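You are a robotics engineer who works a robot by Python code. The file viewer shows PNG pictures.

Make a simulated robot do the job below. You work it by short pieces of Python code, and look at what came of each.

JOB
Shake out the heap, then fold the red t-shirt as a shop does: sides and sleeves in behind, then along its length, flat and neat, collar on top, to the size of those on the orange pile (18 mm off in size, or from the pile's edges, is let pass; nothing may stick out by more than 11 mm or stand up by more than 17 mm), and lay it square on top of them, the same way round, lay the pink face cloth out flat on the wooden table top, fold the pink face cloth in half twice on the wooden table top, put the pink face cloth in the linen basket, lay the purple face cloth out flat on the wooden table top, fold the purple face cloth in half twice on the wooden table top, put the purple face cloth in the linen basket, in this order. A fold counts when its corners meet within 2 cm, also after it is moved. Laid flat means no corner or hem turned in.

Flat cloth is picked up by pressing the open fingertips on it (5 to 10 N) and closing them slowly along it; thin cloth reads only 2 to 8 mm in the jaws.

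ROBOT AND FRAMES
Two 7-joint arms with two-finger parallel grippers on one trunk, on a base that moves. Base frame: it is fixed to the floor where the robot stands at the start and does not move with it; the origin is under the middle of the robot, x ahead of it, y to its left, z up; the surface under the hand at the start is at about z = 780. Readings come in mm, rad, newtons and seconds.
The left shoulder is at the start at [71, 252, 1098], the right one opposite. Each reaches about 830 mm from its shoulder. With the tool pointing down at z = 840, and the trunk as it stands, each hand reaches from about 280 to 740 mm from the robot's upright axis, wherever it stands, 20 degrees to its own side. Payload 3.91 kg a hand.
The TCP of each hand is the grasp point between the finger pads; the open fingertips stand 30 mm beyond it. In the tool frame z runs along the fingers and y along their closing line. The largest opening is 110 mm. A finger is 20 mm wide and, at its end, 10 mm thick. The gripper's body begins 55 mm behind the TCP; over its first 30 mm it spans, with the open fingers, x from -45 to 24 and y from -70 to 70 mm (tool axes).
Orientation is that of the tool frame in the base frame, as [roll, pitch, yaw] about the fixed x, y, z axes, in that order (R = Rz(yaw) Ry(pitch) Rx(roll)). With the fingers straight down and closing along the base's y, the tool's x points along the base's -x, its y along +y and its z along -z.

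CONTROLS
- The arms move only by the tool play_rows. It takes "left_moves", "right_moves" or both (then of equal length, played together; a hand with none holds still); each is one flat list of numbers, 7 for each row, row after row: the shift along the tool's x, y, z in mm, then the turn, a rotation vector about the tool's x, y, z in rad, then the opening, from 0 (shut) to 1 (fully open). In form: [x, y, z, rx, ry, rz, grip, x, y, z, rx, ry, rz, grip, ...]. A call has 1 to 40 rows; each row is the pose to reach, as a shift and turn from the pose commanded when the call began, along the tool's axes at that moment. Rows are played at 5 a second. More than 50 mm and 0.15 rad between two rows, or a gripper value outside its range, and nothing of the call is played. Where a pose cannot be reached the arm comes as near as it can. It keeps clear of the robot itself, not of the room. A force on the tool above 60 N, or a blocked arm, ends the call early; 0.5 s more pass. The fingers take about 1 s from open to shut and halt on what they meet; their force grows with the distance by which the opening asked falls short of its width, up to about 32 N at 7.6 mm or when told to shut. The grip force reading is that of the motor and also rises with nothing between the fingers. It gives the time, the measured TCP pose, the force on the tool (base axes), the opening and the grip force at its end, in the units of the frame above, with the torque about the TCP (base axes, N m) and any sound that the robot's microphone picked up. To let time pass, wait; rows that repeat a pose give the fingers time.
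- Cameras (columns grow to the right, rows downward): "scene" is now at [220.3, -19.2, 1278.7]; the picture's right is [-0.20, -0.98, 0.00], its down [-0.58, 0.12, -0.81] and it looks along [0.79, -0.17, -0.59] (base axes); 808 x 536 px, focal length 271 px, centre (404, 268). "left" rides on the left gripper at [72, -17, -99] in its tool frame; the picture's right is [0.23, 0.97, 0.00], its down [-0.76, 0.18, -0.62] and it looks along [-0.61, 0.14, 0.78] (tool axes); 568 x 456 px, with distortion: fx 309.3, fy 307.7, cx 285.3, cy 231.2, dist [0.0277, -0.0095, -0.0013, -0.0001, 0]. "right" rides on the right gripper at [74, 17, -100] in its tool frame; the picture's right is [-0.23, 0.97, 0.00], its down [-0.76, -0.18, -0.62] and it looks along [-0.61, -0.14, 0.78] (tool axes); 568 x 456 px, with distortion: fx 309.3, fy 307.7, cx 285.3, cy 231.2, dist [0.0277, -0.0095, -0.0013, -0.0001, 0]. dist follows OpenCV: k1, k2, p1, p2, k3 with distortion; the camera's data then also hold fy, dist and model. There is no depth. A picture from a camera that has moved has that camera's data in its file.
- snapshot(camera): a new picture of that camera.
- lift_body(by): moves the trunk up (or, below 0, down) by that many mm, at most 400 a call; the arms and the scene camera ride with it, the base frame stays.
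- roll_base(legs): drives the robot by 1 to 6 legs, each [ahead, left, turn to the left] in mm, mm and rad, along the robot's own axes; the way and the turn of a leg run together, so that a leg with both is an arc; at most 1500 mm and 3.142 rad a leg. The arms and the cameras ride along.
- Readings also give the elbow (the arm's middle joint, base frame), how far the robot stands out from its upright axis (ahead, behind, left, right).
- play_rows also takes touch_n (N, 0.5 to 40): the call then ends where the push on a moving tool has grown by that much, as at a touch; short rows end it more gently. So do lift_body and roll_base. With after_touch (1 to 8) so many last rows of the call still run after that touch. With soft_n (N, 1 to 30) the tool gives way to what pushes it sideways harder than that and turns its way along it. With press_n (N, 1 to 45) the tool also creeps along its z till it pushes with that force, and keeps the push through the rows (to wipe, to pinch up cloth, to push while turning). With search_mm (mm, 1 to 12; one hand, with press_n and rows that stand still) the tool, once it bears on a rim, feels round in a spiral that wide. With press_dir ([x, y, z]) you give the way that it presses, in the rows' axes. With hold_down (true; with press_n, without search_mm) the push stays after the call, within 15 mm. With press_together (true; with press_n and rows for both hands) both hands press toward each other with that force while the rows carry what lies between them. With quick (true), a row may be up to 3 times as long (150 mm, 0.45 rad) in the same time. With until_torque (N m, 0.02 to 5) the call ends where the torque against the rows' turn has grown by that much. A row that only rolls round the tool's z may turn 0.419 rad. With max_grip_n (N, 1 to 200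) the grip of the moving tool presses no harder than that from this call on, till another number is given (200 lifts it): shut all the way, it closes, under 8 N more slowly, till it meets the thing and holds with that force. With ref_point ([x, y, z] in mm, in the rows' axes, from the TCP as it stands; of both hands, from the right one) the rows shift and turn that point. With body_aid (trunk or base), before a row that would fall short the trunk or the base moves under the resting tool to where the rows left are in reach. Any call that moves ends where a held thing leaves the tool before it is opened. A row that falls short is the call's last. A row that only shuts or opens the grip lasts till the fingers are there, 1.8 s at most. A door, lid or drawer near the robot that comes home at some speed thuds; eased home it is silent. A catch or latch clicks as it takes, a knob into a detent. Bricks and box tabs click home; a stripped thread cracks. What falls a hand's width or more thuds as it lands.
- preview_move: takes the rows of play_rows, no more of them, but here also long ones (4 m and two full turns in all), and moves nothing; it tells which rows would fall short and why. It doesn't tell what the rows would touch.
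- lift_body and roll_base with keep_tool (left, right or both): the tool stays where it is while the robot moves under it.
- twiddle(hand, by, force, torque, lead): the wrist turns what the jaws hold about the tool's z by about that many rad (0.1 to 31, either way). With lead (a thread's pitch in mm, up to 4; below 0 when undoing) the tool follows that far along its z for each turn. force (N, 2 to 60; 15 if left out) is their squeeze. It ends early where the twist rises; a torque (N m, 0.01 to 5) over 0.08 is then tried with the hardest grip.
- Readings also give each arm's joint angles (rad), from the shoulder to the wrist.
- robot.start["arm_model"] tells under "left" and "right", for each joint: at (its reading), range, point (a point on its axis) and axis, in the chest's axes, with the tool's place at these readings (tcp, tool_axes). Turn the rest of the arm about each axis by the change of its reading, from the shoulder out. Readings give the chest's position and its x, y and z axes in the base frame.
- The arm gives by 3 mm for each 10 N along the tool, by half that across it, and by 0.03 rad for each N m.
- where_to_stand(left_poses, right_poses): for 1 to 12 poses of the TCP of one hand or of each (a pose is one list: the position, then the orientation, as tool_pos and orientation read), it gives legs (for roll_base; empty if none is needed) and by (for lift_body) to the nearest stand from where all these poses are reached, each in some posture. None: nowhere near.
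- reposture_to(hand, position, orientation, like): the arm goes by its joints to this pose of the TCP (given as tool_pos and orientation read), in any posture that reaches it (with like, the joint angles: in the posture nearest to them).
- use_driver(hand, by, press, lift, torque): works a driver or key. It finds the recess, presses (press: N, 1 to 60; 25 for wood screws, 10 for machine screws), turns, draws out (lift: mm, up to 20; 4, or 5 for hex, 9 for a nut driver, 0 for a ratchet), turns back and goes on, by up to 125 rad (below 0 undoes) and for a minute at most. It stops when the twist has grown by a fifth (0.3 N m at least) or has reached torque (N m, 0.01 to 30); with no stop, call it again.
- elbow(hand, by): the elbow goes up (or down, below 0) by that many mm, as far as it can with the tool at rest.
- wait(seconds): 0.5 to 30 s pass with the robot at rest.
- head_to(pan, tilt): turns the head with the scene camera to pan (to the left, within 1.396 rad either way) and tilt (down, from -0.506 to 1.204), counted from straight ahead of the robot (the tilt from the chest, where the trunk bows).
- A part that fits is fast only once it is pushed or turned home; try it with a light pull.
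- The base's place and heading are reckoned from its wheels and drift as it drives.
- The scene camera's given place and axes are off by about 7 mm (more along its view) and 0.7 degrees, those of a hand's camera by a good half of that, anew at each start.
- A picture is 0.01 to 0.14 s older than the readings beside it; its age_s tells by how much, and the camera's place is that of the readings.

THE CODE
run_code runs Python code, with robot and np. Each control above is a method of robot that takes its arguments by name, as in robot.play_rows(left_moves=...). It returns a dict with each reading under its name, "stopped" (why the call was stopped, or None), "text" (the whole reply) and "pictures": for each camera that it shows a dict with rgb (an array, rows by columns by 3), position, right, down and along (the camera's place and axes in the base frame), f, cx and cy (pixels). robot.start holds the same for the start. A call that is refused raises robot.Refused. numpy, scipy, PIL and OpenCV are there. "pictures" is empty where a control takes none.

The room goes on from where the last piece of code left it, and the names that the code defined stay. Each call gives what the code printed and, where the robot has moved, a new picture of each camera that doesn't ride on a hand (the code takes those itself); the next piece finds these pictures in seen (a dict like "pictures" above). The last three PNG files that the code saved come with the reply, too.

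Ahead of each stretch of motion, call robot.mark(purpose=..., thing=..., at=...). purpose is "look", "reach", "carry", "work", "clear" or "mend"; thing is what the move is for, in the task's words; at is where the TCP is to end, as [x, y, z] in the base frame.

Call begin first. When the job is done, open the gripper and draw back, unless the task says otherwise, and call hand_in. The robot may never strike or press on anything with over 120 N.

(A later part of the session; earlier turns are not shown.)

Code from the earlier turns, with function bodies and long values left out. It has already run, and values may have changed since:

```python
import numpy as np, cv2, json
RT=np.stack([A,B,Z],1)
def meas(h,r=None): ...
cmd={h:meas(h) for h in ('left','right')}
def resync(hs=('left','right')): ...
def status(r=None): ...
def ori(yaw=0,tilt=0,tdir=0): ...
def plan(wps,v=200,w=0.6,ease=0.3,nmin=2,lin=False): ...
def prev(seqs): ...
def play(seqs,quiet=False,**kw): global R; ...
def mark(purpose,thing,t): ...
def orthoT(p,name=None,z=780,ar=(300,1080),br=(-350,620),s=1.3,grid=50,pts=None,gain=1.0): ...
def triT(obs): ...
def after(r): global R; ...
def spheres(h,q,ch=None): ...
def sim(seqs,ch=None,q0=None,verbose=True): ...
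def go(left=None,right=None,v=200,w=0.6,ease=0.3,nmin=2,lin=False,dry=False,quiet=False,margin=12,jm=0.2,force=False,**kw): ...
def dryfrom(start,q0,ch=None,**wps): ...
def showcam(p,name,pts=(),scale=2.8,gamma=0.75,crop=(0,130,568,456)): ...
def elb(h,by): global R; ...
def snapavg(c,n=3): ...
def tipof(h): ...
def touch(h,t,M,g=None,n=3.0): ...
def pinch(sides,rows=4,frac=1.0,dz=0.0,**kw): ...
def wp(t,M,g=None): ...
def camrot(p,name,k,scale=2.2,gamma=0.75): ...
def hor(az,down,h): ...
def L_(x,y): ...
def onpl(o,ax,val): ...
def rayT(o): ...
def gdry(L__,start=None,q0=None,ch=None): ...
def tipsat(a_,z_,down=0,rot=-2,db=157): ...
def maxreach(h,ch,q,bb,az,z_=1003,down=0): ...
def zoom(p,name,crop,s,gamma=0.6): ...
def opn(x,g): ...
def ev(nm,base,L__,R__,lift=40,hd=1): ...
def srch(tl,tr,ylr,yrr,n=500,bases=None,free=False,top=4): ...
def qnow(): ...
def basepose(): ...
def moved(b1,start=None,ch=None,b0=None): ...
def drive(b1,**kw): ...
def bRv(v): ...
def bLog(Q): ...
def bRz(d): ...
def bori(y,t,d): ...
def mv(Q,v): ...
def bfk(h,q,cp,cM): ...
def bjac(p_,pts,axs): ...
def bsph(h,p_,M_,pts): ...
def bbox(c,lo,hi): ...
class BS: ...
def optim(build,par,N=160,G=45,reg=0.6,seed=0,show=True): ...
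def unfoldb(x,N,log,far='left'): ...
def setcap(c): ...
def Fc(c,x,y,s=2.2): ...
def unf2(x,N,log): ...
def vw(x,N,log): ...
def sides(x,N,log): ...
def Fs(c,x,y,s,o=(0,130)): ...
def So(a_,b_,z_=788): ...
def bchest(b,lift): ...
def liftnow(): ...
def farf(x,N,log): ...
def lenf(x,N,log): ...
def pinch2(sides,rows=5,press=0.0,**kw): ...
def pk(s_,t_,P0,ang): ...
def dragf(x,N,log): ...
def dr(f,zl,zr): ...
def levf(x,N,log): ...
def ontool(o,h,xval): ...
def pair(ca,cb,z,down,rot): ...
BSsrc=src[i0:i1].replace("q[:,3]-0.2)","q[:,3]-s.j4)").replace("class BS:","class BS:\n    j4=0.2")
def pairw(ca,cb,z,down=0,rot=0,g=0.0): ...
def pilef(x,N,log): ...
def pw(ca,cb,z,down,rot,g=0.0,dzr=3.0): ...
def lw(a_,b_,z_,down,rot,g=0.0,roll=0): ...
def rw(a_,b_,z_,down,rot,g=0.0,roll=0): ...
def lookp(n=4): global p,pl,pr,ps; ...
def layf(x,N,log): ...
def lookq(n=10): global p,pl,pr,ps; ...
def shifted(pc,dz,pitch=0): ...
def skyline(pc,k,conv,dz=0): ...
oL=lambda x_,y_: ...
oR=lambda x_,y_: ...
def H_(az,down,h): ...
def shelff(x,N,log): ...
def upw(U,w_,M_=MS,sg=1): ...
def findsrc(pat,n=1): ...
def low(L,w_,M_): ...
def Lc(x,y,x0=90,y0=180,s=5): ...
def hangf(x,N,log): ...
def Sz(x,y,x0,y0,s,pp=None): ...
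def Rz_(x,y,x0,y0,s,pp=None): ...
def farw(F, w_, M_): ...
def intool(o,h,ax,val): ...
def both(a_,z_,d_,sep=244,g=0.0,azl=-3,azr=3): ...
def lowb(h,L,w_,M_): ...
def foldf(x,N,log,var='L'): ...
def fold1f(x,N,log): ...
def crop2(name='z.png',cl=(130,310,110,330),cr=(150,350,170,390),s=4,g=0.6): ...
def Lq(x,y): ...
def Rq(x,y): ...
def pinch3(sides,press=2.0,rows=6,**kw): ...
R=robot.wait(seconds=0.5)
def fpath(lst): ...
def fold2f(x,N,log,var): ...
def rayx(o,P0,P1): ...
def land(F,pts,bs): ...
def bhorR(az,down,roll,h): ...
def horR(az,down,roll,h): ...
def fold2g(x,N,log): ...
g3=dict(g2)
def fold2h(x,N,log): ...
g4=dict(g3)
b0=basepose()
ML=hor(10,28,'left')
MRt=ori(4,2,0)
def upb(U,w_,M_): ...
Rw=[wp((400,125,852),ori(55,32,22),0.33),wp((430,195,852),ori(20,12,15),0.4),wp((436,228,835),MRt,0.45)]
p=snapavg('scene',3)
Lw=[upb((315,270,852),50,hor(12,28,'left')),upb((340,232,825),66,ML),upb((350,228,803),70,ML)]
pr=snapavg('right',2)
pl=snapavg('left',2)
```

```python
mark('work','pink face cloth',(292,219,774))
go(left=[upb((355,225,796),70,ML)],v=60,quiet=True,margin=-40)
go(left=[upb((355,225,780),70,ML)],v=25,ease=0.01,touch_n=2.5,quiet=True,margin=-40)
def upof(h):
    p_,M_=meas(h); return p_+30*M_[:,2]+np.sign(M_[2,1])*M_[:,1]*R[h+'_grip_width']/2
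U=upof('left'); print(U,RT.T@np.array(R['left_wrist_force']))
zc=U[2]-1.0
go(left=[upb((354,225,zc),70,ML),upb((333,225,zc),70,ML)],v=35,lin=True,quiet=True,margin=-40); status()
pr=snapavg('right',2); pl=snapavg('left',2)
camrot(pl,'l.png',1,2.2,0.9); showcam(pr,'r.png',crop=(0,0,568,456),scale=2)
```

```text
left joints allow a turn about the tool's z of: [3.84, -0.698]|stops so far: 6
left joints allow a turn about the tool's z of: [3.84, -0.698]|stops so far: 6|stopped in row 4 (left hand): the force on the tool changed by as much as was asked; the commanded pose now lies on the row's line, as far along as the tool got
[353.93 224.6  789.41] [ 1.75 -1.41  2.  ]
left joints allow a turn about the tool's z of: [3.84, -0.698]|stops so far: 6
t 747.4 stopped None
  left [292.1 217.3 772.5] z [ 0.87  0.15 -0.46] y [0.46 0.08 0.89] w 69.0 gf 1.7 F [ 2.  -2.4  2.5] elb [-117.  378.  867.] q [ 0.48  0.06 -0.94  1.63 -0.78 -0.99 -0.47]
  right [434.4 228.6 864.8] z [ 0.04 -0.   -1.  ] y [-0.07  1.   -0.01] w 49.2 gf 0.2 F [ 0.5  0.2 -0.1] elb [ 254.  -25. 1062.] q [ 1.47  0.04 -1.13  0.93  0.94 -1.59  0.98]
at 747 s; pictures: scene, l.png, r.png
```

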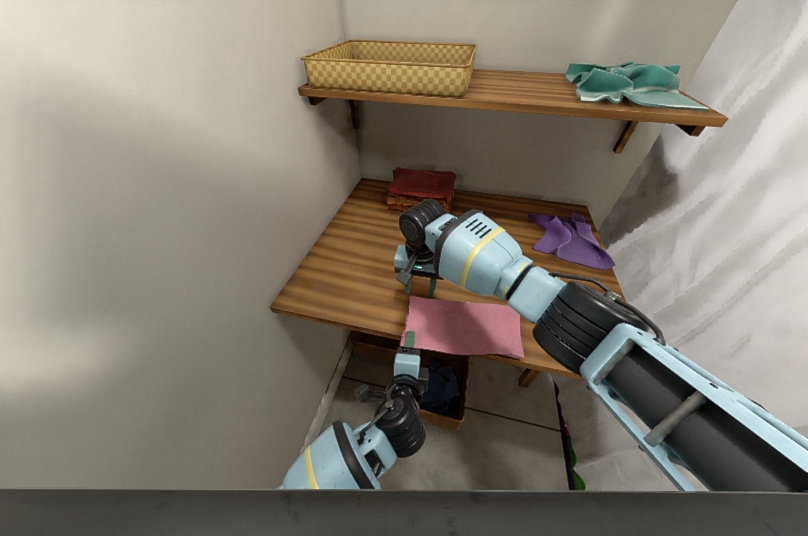

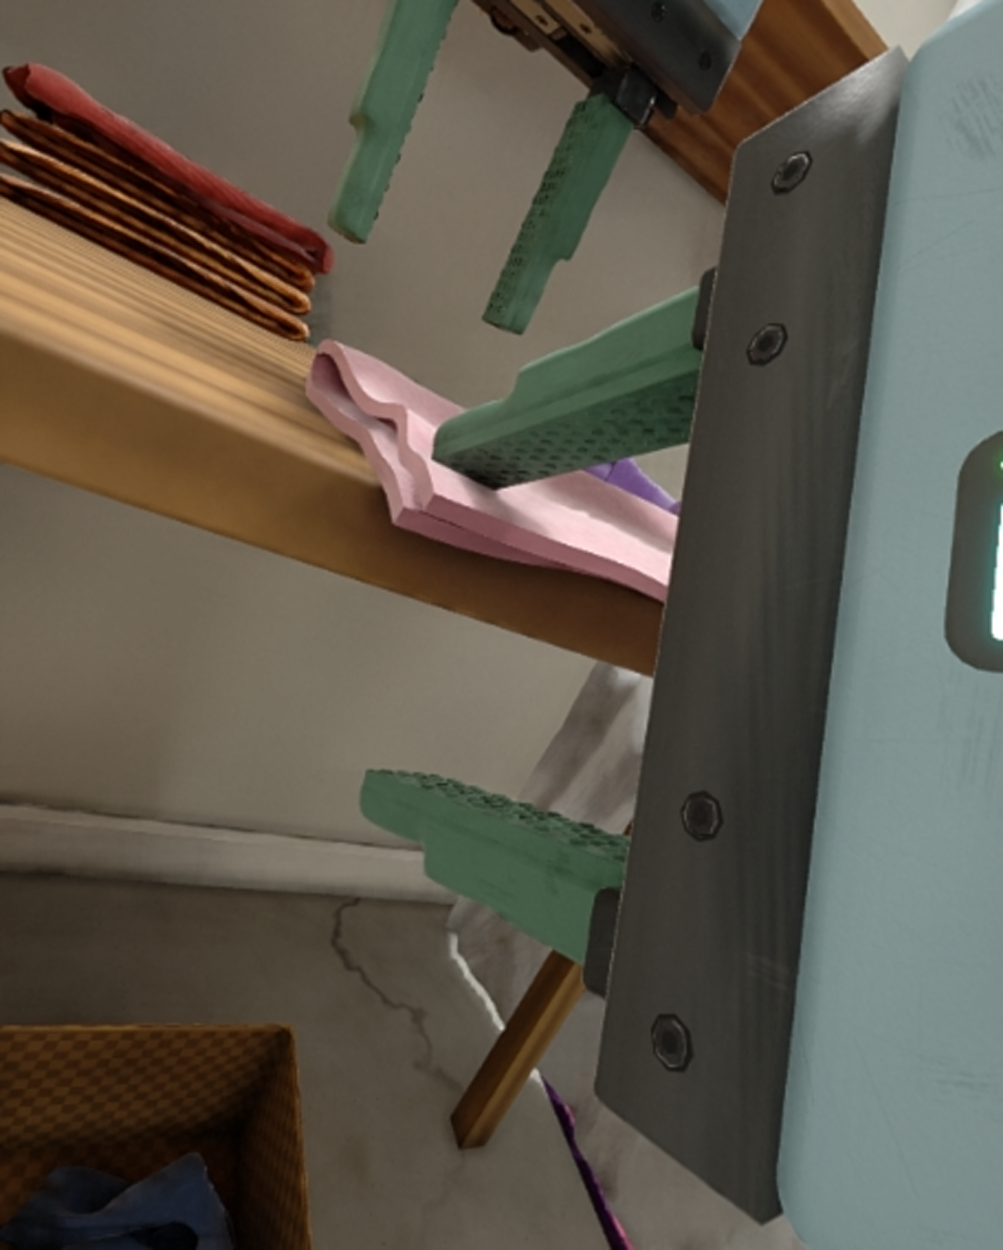

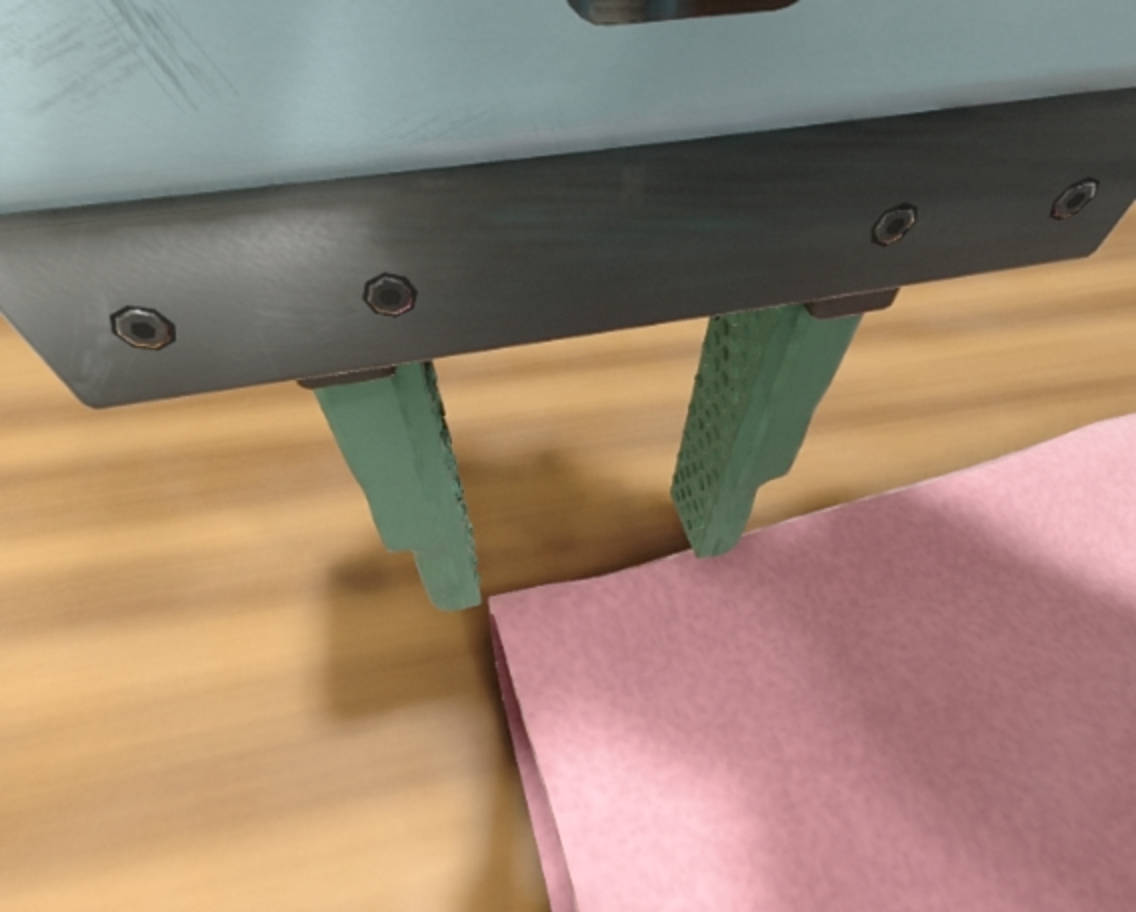

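```python
mark('reach','pink face cloth',(303,219,803))
go(left=[upb((333,225,797),70,ML),lowb('left',(321,222,755),52,ML),lowb('left',(326,223,770),38,ML),lowb('left',(326.5,223,782),24,ML),lowb('left',(326.5,223,785),16,ML)],v=45,quiet=True,margin=-40)
play({'left':[lowb('left',(326.5,223,786),w_,ML)[:2]+(0.0,) for w_ in (8,7,7)]})
pr=snapavg('right',2); pl=snapavg('left',2); p=snapavg('scene',3)
camrot(pl,'l.png',1,2.2,0.9); showcam(pr,'r.png',crop=(0,0,568,456),scale=2); orthoT(p,'o.png',z=788,ar=(280,550),br=(-100,320),s=2.6);None
```

```text
left joints allow a turn about the tool's z of: [4.014, -0.698]|stops so far: 6
left joints allow a turn about the tool's z of: [4.014, -0.698]|stops so far: 6
t 749.8 stopped None
  left [302.9 218.5 804.9] z [ 0.87  0.15 -0.46] y [0.46 0.08 0.89] w 5.2 gf 31.9 F [ 1.9 -1.5  2.2] elb [-107.  378.  869.] q [ 0.51  0.05 -0.93  1.7  -0.71 -1.05 -0.56]
  right [434.6 228.7 864.8] z [ 0.04 -0.   -1.  ] y [-0.07  1.   -0.01] w 49.2 gf 0.1 F [ 0.5  0.3 -0.1] elb [ 254.  -25. 1062.] q [ 1.47  0.04 -1.13  0.93  0.94 -1.59  0.98]
at 750 s; pictures: scene, l.png, r.png, o.png
```

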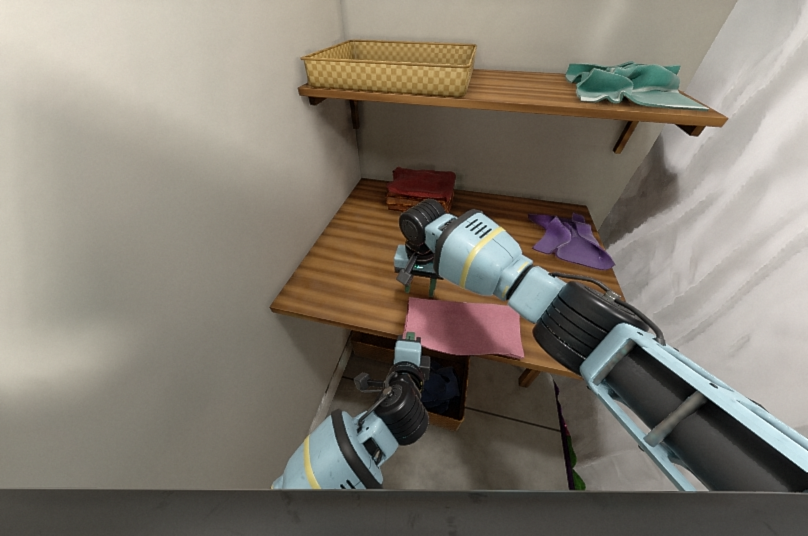

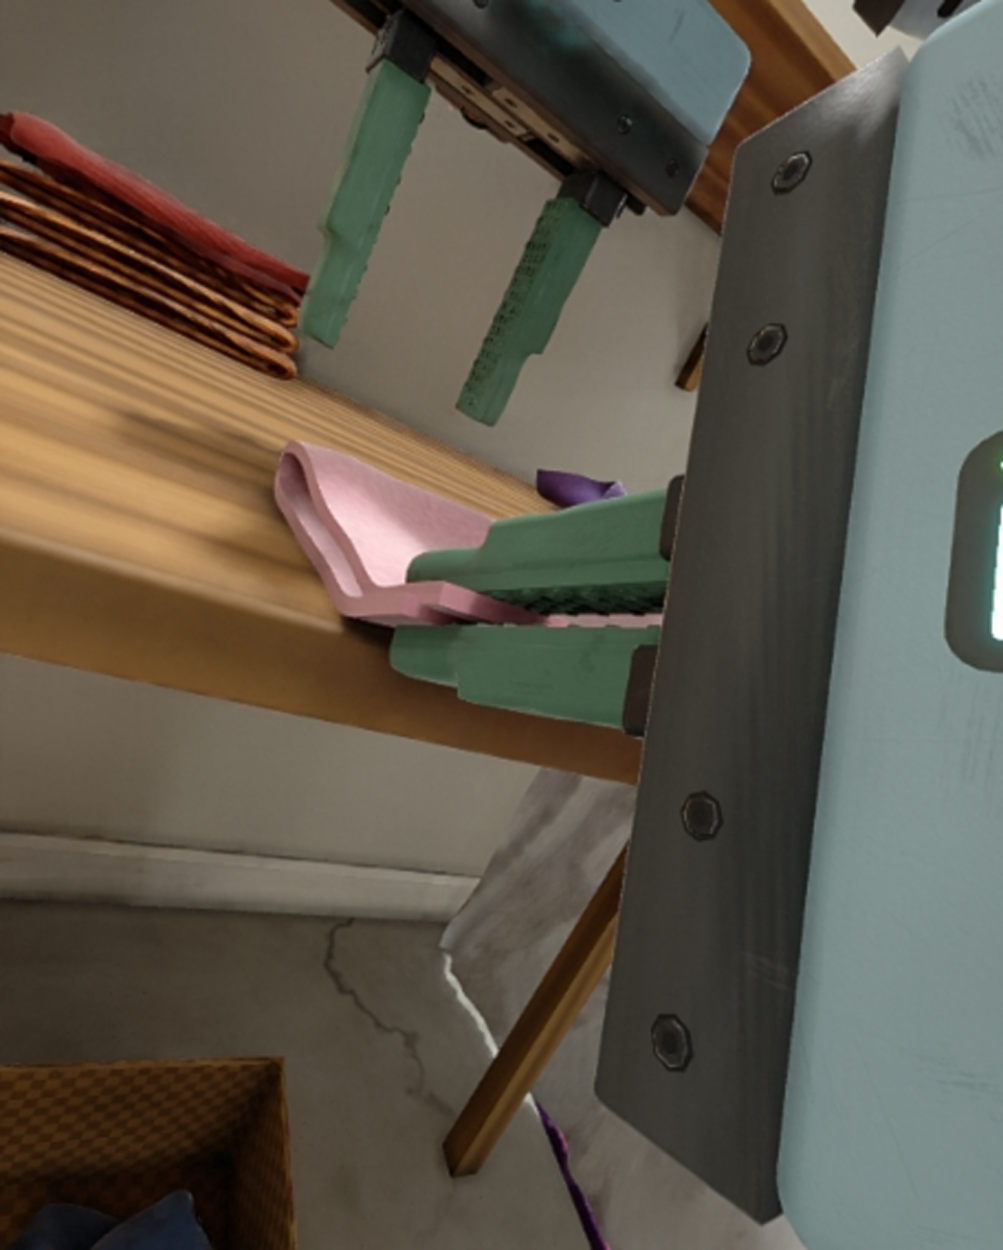

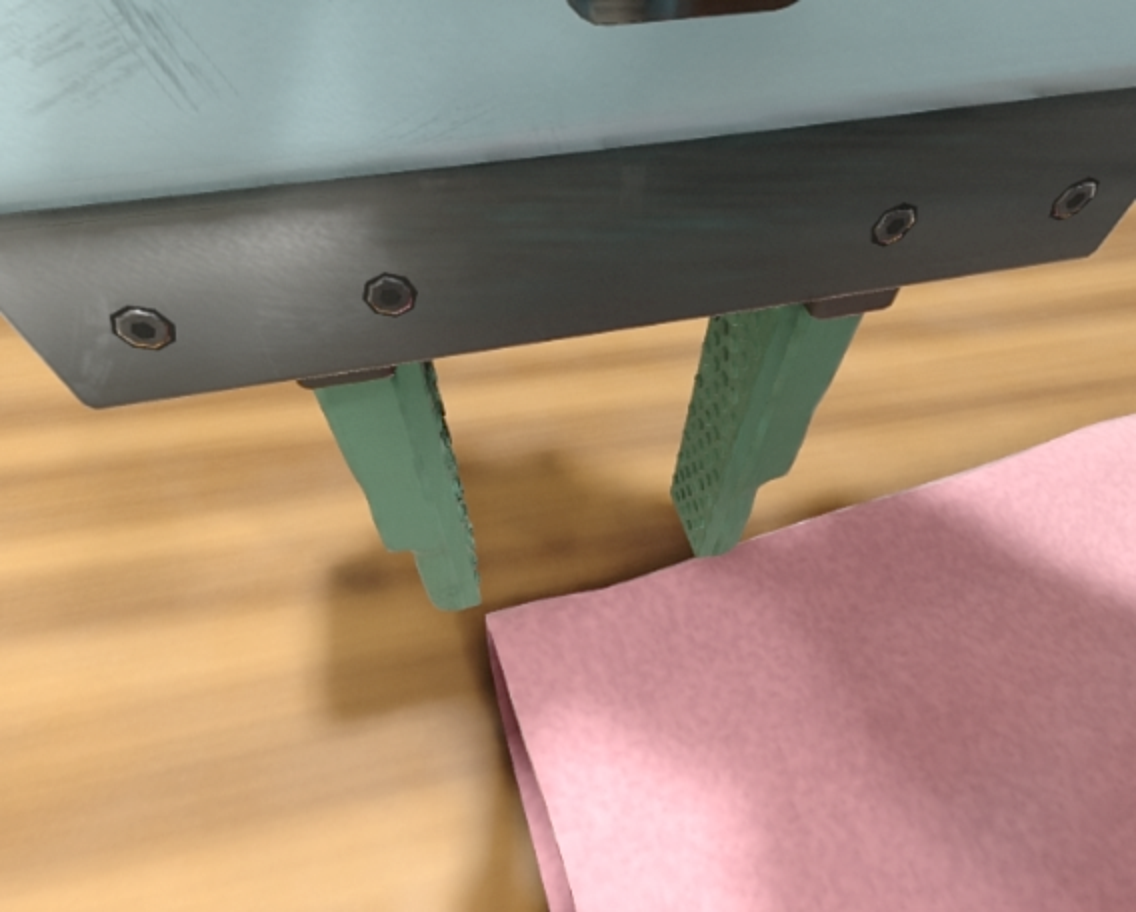

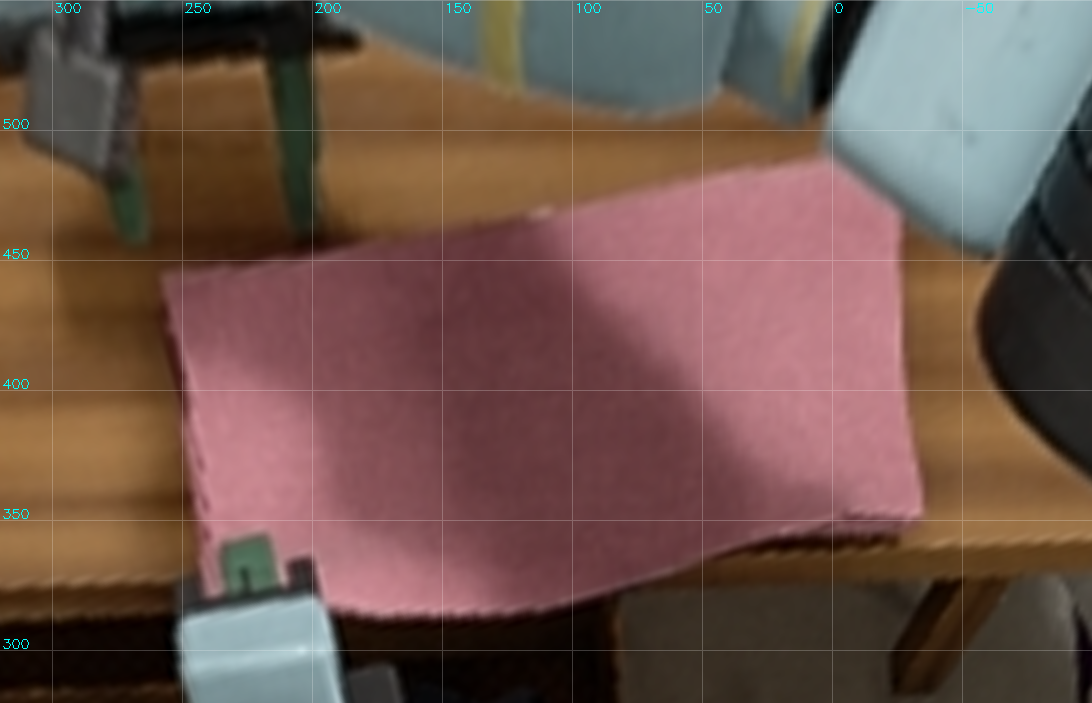

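```python
def Rf(x,y): return Fc(pr,x,y,2)
print('crease corner',triT([Rf(487,616),L_(292,444)]))
for px,z_ in [((497,660),797),((515,725),793),((545,820),790),((500,705),784),((530,810),784)]: print(px,onpl(Rf(*px),2,z_))
print('fingers',onpl(Rf(480,604),2,835),onpl(Rf(698,557),2,835),tipof('right'))
print('R finger by L cam',onpl(L_(333,347),0,426),onpl(L_(472,418),0,426))
print('held',[ontool(L_(*px),'left',x_) for px,x_ in [((410,610),19),((443,590),13)]])
```

```text
crease corner (array([435.9, 251.4, 798.8]), [1.3, 1.3])
(497, 660) [424.2 251.1 797. ]
(515, 725) [408.3 248.3 793. ]
(545, 820) [387.1 243.6 790. ]
(500, 705) [416.9 252.  784. ]
(530, 810) [390.8 247.  784. ]
fingers [421.5 251.9 835. ] [425.2 201.9 835. ] [436. 228. 835.]
R finger by L cam [426.  250.4 833.6] [426.  199.1 833.8]
held [array([19. , -4.5,  1.2]), array([13. ,  0.8,  1.2])]
at 750 s; pictures: none, as the robot has not moved
```

```python
import inspect
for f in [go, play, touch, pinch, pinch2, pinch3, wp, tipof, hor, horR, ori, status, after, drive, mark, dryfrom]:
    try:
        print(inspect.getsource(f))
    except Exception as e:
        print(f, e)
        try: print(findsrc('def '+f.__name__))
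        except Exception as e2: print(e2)
```

```text
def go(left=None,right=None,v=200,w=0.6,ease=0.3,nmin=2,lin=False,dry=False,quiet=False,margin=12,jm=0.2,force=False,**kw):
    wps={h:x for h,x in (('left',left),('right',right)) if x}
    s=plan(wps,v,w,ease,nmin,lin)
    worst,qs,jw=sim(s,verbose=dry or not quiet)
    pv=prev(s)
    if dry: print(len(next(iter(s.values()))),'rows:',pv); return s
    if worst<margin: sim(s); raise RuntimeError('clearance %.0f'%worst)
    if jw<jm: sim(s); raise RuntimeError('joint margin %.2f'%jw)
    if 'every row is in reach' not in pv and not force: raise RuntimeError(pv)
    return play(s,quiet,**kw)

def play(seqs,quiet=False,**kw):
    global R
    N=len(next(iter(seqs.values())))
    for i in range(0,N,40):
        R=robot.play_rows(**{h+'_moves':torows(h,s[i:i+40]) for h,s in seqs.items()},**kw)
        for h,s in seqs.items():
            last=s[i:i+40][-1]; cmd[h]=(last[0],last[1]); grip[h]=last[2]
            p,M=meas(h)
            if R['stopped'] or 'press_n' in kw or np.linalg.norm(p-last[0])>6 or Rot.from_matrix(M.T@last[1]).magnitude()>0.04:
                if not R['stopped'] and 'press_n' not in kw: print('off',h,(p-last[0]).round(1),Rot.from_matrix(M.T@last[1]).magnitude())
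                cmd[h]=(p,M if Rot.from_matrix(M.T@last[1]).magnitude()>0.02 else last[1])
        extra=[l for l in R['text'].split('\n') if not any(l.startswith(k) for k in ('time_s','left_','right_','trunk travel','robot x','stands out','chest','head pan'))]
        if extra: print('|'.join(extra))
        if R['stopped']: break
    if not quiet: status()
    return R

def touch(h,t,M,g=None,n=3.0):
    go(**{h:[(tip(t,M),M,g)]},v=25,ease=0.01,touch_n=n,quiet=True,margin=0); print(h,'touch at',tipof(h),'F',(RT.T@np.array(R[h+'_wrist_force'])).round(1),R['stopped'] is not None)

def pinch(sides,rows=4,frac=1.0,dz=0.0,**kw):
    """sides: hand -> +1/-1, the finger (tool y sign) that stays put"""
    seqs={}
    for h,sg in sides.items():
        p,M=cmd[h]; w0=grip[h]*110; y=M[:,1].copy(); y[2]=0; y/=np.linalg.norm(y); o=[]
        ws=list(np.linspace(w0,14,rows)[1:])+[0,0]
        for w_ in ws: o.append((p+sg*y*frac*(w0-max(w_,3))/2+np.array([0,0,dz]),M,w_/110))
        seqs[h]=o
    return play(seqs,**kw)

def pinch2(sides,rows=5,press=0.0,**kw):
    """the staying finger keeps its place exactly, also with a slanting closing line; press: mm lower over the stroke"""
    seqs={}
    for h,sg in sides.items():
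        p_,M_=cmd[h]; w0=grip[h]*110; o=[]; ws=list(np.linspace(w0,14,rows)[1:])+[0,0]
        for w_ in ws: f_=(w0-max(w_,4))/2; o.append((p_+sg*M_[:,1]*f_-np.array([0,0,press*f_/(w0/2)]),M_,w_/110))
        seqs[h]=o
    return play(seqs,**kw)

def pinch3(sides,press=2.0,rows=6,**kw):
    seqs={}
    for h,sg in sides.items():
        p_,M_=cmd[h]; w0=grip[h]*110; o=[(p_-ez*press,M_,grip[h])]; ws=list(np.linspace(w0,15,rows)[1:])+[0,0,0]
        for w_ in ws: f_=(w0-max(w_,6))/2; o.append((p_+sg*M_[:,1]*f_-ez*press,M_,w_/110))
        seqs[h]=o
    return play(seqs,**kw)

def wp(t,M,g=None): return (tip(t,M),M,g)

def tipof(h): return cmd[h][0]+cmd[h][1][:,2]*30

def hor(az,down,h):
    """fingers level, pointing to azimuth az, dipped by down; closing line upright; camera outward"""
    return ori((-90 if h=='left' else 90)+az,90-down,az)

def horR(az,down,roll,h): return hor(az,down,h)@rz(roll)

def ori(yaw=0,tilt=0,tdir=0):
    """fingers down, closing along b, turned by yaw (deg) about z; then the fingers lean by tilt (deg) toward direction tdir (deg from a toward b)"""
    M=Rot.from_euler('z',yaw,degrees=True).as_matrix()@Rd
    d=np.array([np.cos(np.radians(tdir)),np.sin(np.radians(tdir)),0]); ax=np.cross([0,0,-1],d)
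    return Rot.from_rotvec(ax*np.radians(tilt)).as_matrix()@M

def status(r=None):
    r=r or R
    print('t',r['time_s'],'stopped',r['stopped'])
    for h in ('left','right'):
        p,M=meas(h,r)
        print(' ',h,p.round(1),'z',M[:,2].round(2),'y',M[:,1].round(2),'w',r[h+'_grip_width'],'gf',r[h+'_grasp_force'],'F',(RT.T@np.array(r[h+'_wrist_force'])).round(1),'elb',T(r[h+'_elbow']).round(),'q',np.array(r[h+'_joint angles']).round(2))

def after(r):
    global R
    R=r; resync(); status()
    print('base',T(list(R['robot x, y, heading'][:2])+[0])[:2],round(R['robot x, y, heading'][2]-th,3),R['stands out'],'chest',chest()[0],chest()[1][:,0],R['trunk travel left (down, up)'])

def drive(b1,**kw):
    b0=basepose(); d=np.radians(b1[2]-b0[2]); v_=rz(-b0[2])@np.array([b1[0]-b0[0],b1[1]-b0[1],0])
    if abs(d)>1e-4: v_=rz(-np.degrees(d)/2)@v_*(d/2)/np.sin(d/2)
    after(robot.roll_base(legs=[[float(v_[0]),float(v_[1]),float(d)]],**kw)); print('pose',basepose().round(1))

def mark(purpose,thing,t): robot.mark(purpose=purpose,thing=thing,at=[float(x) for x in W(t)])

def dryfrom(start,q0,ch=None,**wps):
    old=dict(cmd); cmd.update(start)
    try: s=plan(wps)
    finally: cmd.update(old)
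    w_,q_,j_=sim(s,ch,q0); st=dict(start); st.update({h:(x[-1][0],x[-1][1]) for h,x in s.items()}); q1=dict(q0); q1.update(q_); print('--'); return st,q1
at 750 s; pictures: none, as the robot has not moved
```

```python
print(BSsrc)
status()
```

```text
    j4=0.2
            m=np.minimum(q-k['lo'],k['hi']-q); m[:,3]=np.minimum(k['hi'][3]-q[:,3]+0.1,q[:,3]-s.j4)
            tm[h[0]+'jm']=(m.min(1)-0.15)*200; tm[h[0]+'ik']=90-15*(np.linalg.norm(e[:,:3],axis=1)*1000+np.linalg.norm(e[:,3:],axis=1)*100)
            tm[h[0]+'wall']=((WALL-c[...,1] if h=='left' else c[...,1]-curtain(c[...,0]))-SR).min(1)
            tm[h[0]+'furn']=(np.minimum.reduce([bbox(c,[705,-330,1165],[1062,600,1200]),bbox(c,[725,180,1197],[1062,600,1285]),bbox(c,[330,-331,750],[1062,600,780])+np.array([0]*8+[12,12,12]),1050-c[...,0]])-SR).min(1)
            if s.log: s.last=getattr(s,'last',{}); s.last[h]=(q[0].round(2),pts[0,3].round())
        if score:
            tm['arm']=(np.linalg.norm(S['left'][:,:,None]-S['right'][:,None],axis=-1)-SR[:,None]-SR[None]).min((1,2)); s.terms.append(tm)
t 749.8 stopped None
  left [302.9 218.5 804.9] z [ 0.87  0.15 -0.46] y [0.46 0.08 0.89] w 5.2 gf 31.9 F [ 1.9 -1.5  2.2] elb [-107.  378.  869.] q [ 0.51  0.05 -0.93  1.7  -0.71 -1.05 -0.56]
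  right [434.6 228.7 864.8] z [ 0.04 -0.   -1.  ] y [-0.07  1.   -0.01] w 49.2 gf 0.1 F [ 0.5  0.3 -0.1] elb [ 254.  -25. 1062.] q [ 1.47  0.04 -1.13  0.93  0.94 -1.59  0.98]
at 750 s; pictures: none, as the robot has not moved
```

```python
p=snapavg('scene',3); pl=snapavg('left',2); pr=snapavg('right',2)
orthoT(p,'o.png',788,(280,560),(-100,330),2.4)
showcam(pr,'r.png',crop=(0,0,568,456),scale=2)
camrot(pl,'l.png',1,2.2,1.0)
```

```text
at 750 s; pictures: o.png, r.png, l.png
```

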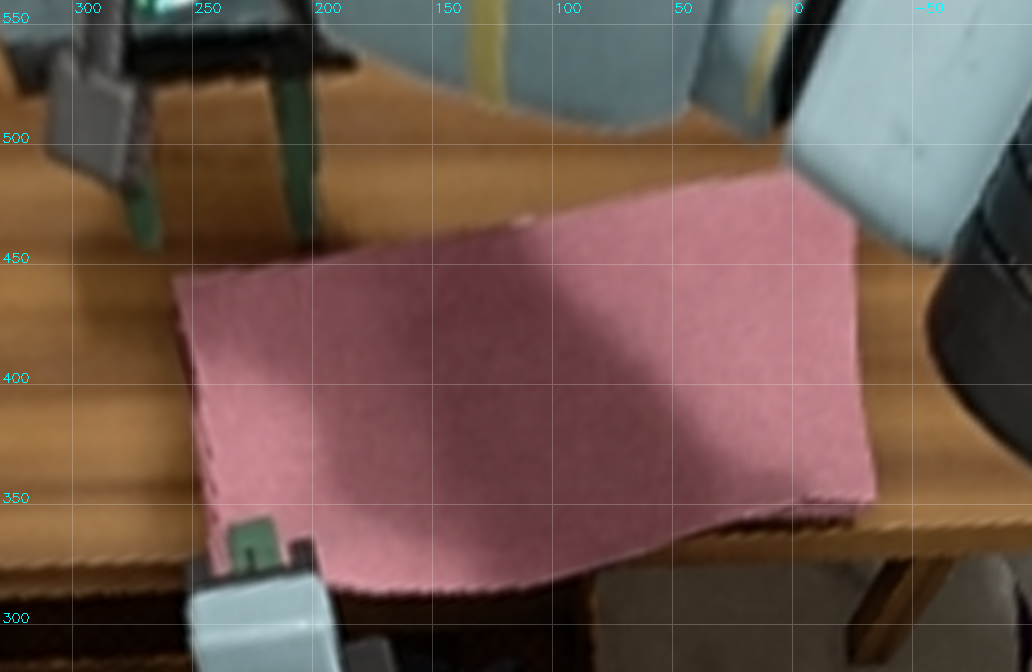

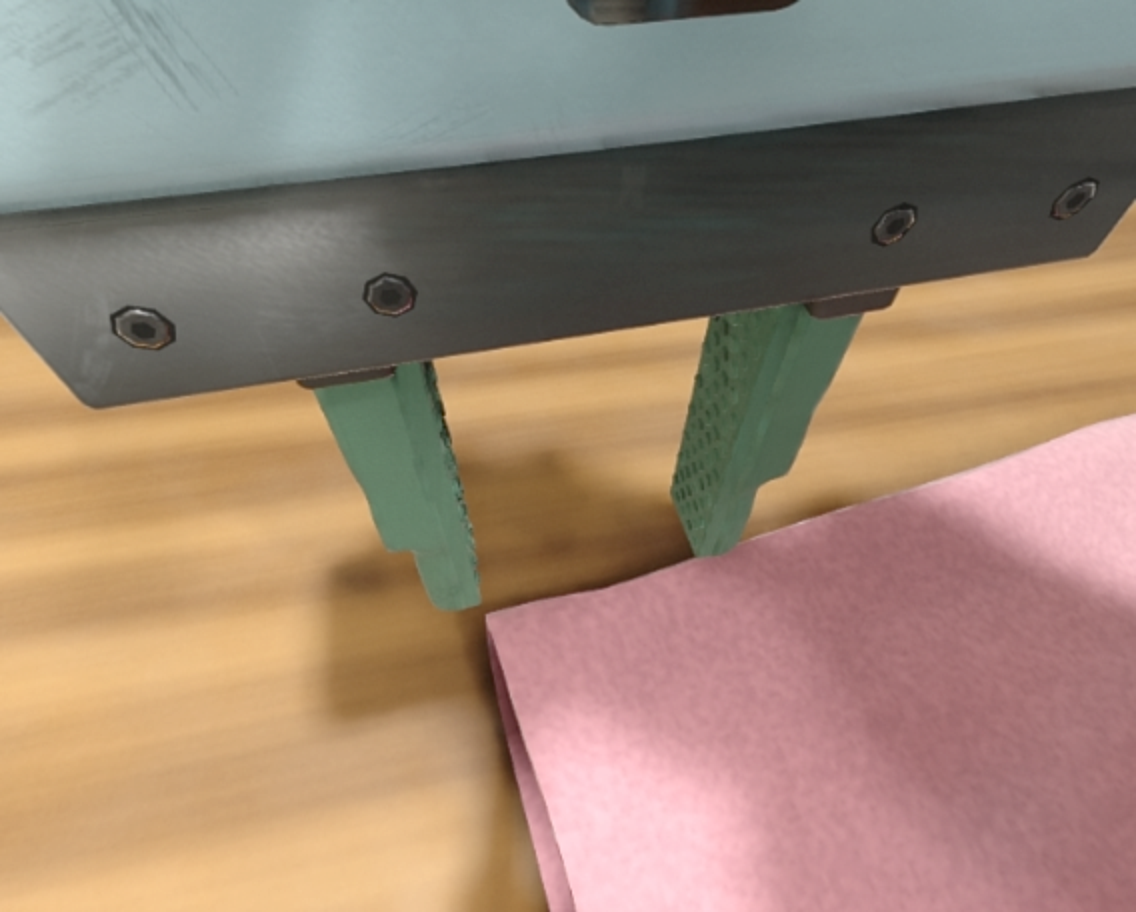

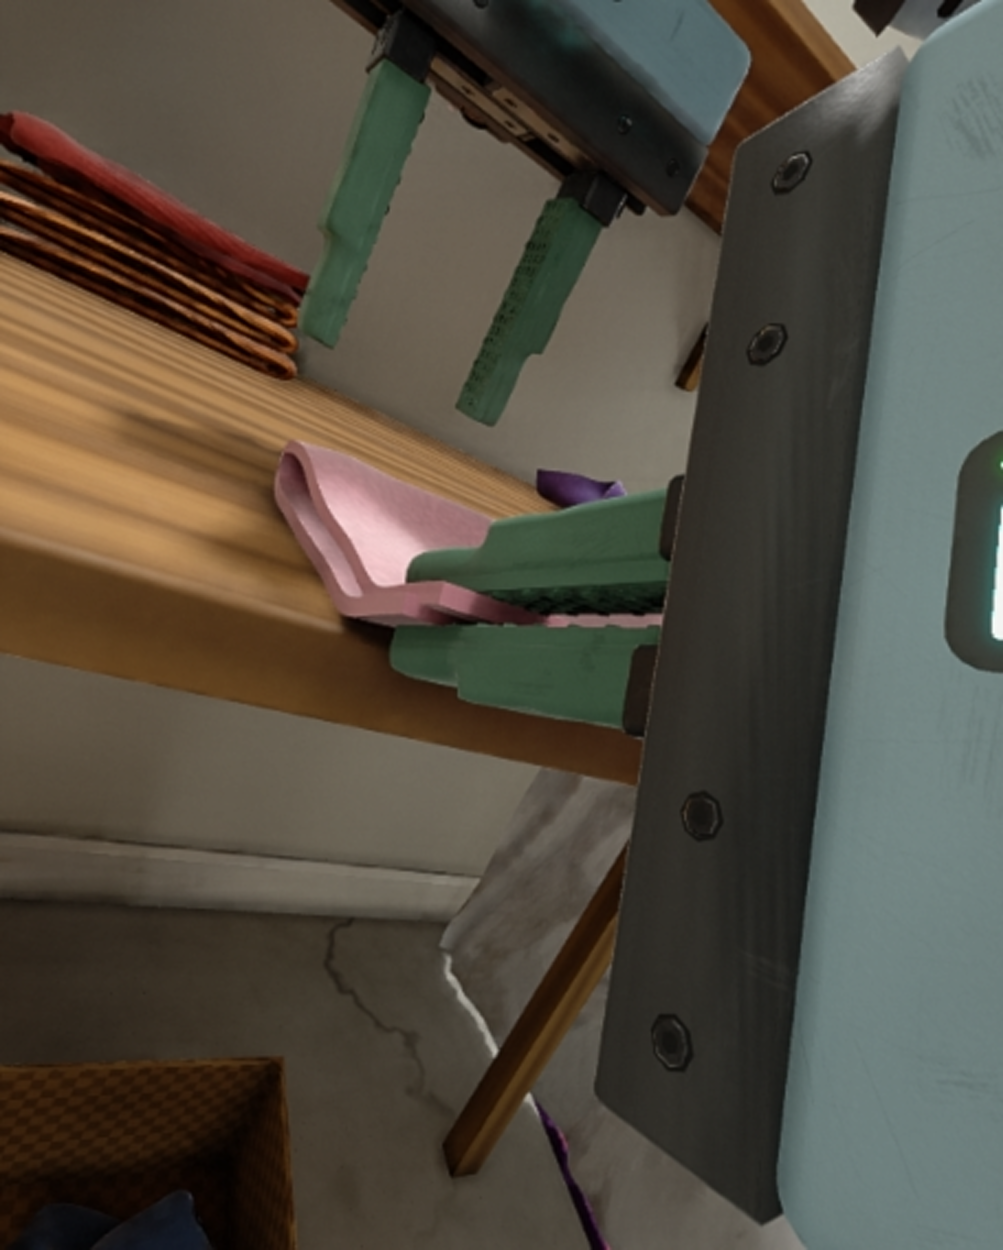

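```python
for M_ in [ori(8,8,-82), ori(8,9,-110), ori(8,7,-82)]:
    print(M_[:,1].round(2),M_[:,2].round(2))
    s=plan({'right':[wp((410,238,806),M_,36/110),wp((408,237,788),M_,36/110)],'left':[wp(tipof('left')+np.array([0,0,1.]),cmd['left'][1],0)]})
    sim(s); print(prev(s))
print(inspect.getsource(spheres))
```

```text
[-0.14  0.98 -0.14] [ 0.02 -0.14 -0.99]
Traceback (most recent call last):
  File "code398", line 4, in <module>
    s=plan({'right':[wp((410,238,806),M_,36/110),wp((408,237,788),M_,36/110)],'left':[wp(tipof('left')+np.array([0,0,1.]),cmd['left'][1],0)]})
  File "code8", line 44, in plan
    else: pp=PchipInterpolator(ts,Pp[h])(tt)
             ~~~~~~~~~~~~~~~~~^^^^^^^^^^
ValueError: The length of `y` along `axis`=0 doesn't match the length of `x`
at 750 s; pictures: none, as the robot has not moved
```

```python
Lw=wp(tipof('left')+np.array([0,0,1.]),cmd['left'][1],0)
for M_ in [ori(8,8,-82), ori(8,9,-110), ori(8,9,-55)]:
    print(M_[:,1].round(2),M_[:,2].round(2))
    s=plan({'right':[wp((410,238,806),M_,36/110),wp((408,237,788),M_,36/110)],'left':[Lw,Lw]})
    sim(s); print(prev(s))
```

```text
[-0.14  0.98 -0.14] [ 0.02 -0.14 -0.99]
  sim right ikerr 0.1 jm 0.32 j2 {} q [ 1.45 -0.08 -1.23  0.76  0.89 -1.58  0.93] elb [ 234.   14. 1054.]
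  sim left ikerr 0.1 jm 0.45 j2 {} q [ 0.51  0.05 -0.93  1.7  -0.71 -1.05 -0.56] elb [-107.  377.  869.]
  arm-arm 50
every row is in reach
[-0.14  0.98 -0.14] [-0.05 -0.15 -0.99]
  sim right ikerr 0.2 jm 0.26 j2 {} q [ 1.48 -0.15 -1.2   0.59  0.94 -1.58  0.83] elb [ 229.   34. 1065.]
  sim left ikerr 0.1 jm 0.45 j2 {} q [ 0.51  0.05 -0.93  1.7  -0.71 -1.05 -0.56] elb [-107.  377.  869.]
  arm-arm 60
every row is in reach
[-0.13  0.98 -0.14] [ 0.09 -0.13 -0.99]
  sim right ikerr 0.1 jm 0.36 j2 {} q [ 1.43 -0.04 -1.25  0.88  0.84 -1.57  1.  ] elb [ 236.   -1. 1046.]
  sim left ikerr 0.1 jm 0.45 j2 {} q [ 0.51  0.05 -0.93  1.7  -0.71 -1.05 -0.56] elb [-107.  377.  869.]
  arm-arm 40
every row is in reach
at 750 s; pictures: scene
```

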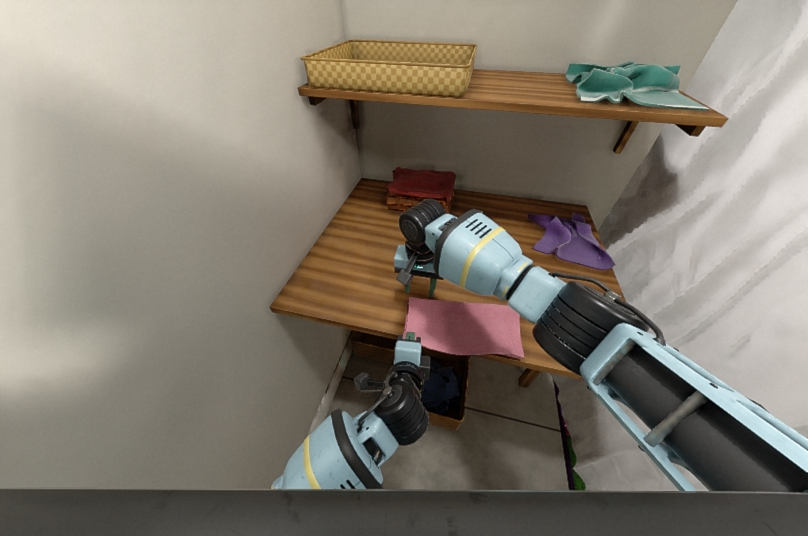

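```python
MRp=ori(8,8,-82)
mark('reach','pink face cloth',(408,237,816))
go(right=[wp((409,237,808),MRp,36/110)],left=[wp(tipof('left')+np.array([0,0,2.]),cmd['left'][1],0)],v=90,w=0.5)
pr=snapavg('right',2); pl=snapavg('left',2)
showcam(pr,'r.png',crop=(0,0,568,456),scale=2)
camrot(pl,'l.png',1,2.2,1.0)
```

```text
sim left ikerr 0.0 jm 0.45 j2 {} q [ 0.51  0.05 -0.93  1.7  -0.7  -1.06 -0.56] elb [-107.  377.  869.]
  sim right ikerr 0.1 jm 0.34 j2 {} q [ 1.47 -0.06 -1.21  0.81  0.9  -1.63  0.94] elb [ 239.    9. 1060.]
  arm-arm 60
left joints allow a turn about the tool's z of: [4.014, -0.698]|right joints allow a turn about the tool's z of: [2.269, -4.014]|stops so far: 6
t 750.9 stopped None
  left [302.2 218.9 805.2] z [ 0.87  0.15 -0.46] y [0.46 0.08 0.89] w 5.2 gf 32.3 F [ 1.5 -1.9  2. ] elb [-107.  378.  869.] q [ 0.5   0.06 -0.93  1.7  -0.71 -1.05 -0.56]
  right [407.9 241.9 837.4] z [ 0.02 -0.14 -0.99] y [-0.14  0.98 -0.14] w 37.5 gf 0.1 F [ 0.6  0.3 -0.3] elb [ 239.   10. 1059.] q [ 1.47 -0.07 -1.21  0.81  0.9  -1.63  0.94]
at 751 s; pictures: scene, r.png, l.png
```

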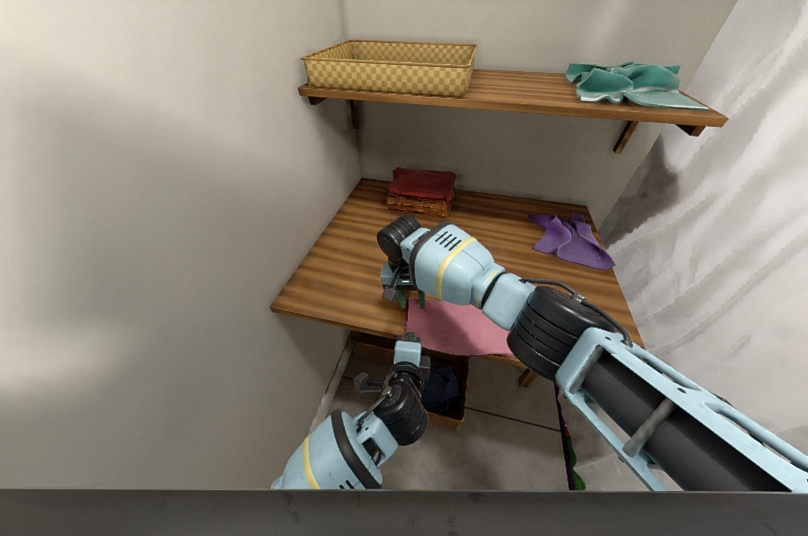

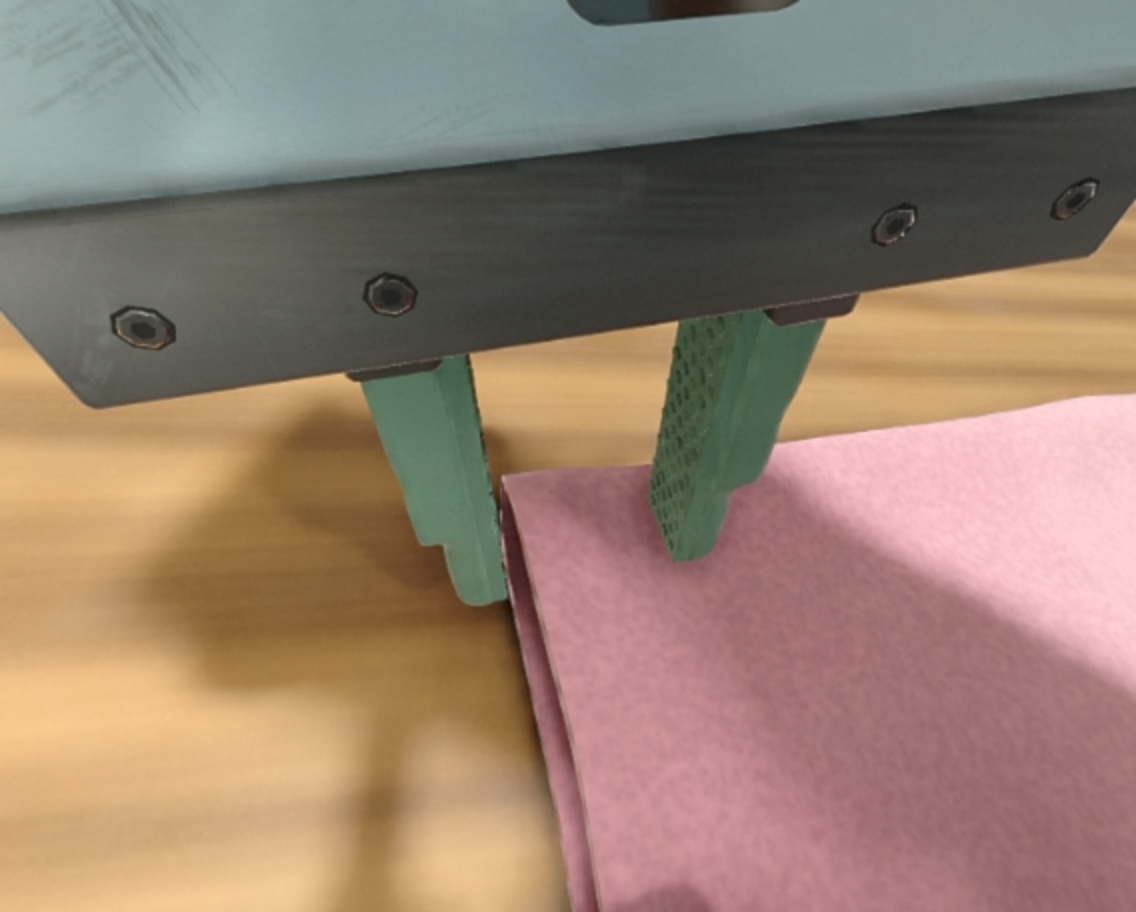

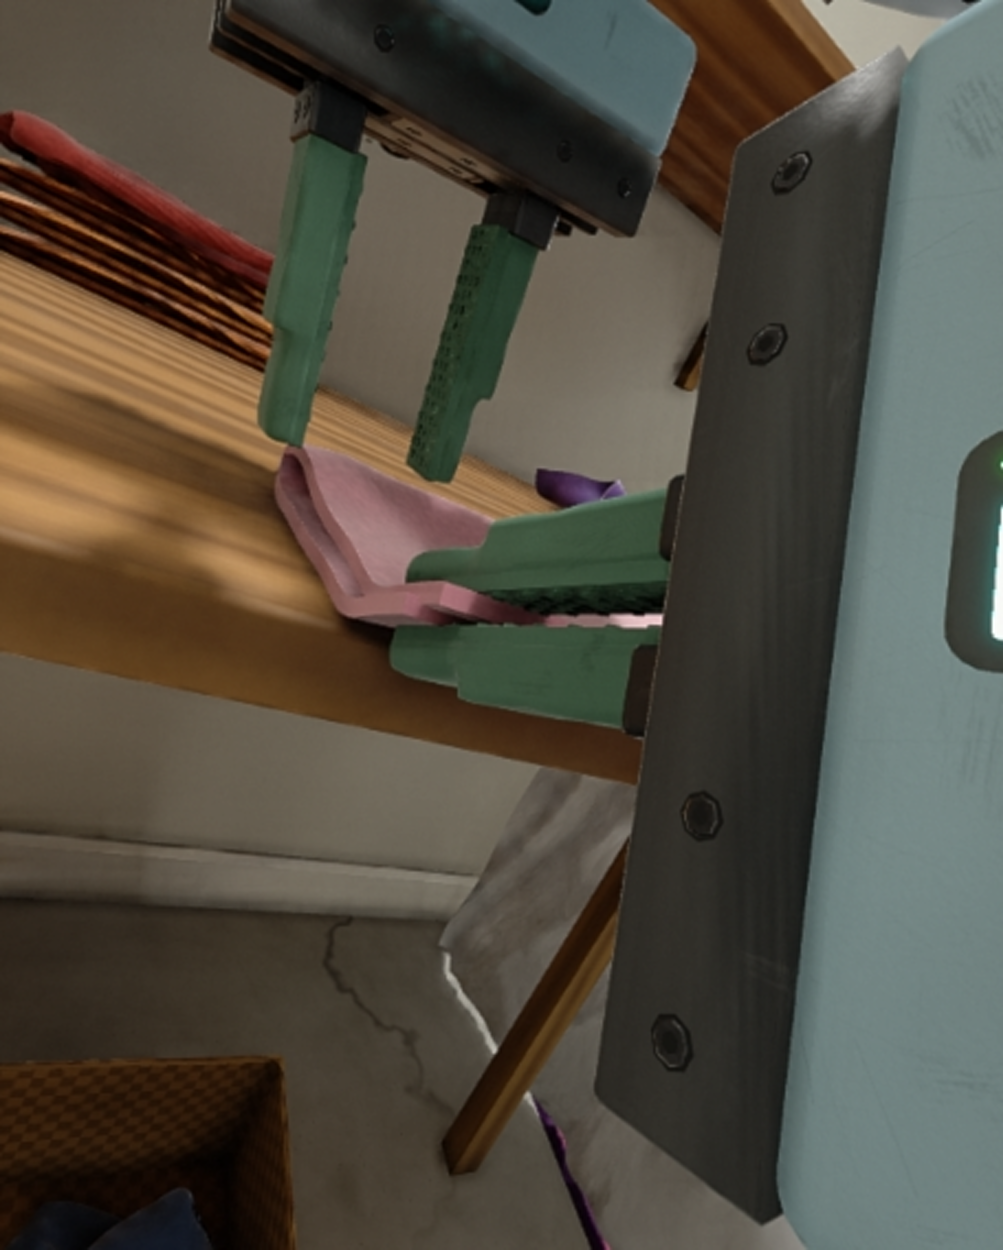

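```python
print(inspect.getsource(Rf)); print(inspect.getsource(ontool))
for q_ in [(501,520),(508,585),(520,655),(540,765)]: print('low',onpl(Rf(*q_),2,787))
for q_,z_ in [((504,477),802),((520,550),799),((540,640),796),((570,770),793)]: print('top',onpl(Rf(*q_),2,z_))
print('finger',ontool(Rf(508,598),'right',2,30) if True else 0)
p_,M_=meas('right'); 
for sx in (10,-10): print(p_+M_@np.array([sx,37.5/2,30]), p_+M_@np.array([sx,-37.5/2,30]))
```

```text
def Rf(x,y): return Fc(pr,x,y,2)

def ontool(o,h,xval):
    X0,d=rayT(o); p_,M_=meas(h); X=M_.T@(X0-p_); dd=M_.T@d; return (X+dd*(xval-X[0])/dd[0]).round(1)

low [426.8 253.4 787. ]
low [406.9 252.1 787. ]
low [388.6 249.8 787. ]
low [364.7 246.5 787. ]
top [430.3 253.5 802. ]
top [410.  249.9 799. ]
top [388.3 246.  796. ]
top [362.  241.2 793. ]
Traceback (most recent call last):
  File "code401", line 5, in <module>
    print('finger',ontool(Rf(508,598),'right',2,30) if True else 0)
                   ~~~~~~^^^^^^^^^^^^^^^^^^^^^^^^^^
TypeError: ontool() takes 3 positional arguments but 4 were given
at 751 s; pictures: none, as the robot has not moved
```

```python
print('finger',ontool(Rf(508,598),'right',10), ontool(Rf(675,560),'right',10))
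p_,M_=meas('right'); 
for sx in (10,-10): print(p_+M_@np.array([sx,37.5/2,30]), p_+M_@np.array([sx,-37.5/2,30]))
```

```text
finger [10.  18.  33.9] [ 10.  -21.7  32.7]
[396.   254.67 805.03] [401.25 217.92 810.33]
[415.8  257.51 805.07] [421.04 220.75 810.37]
at 751 s; pictures: none, as the robot has not moved
```

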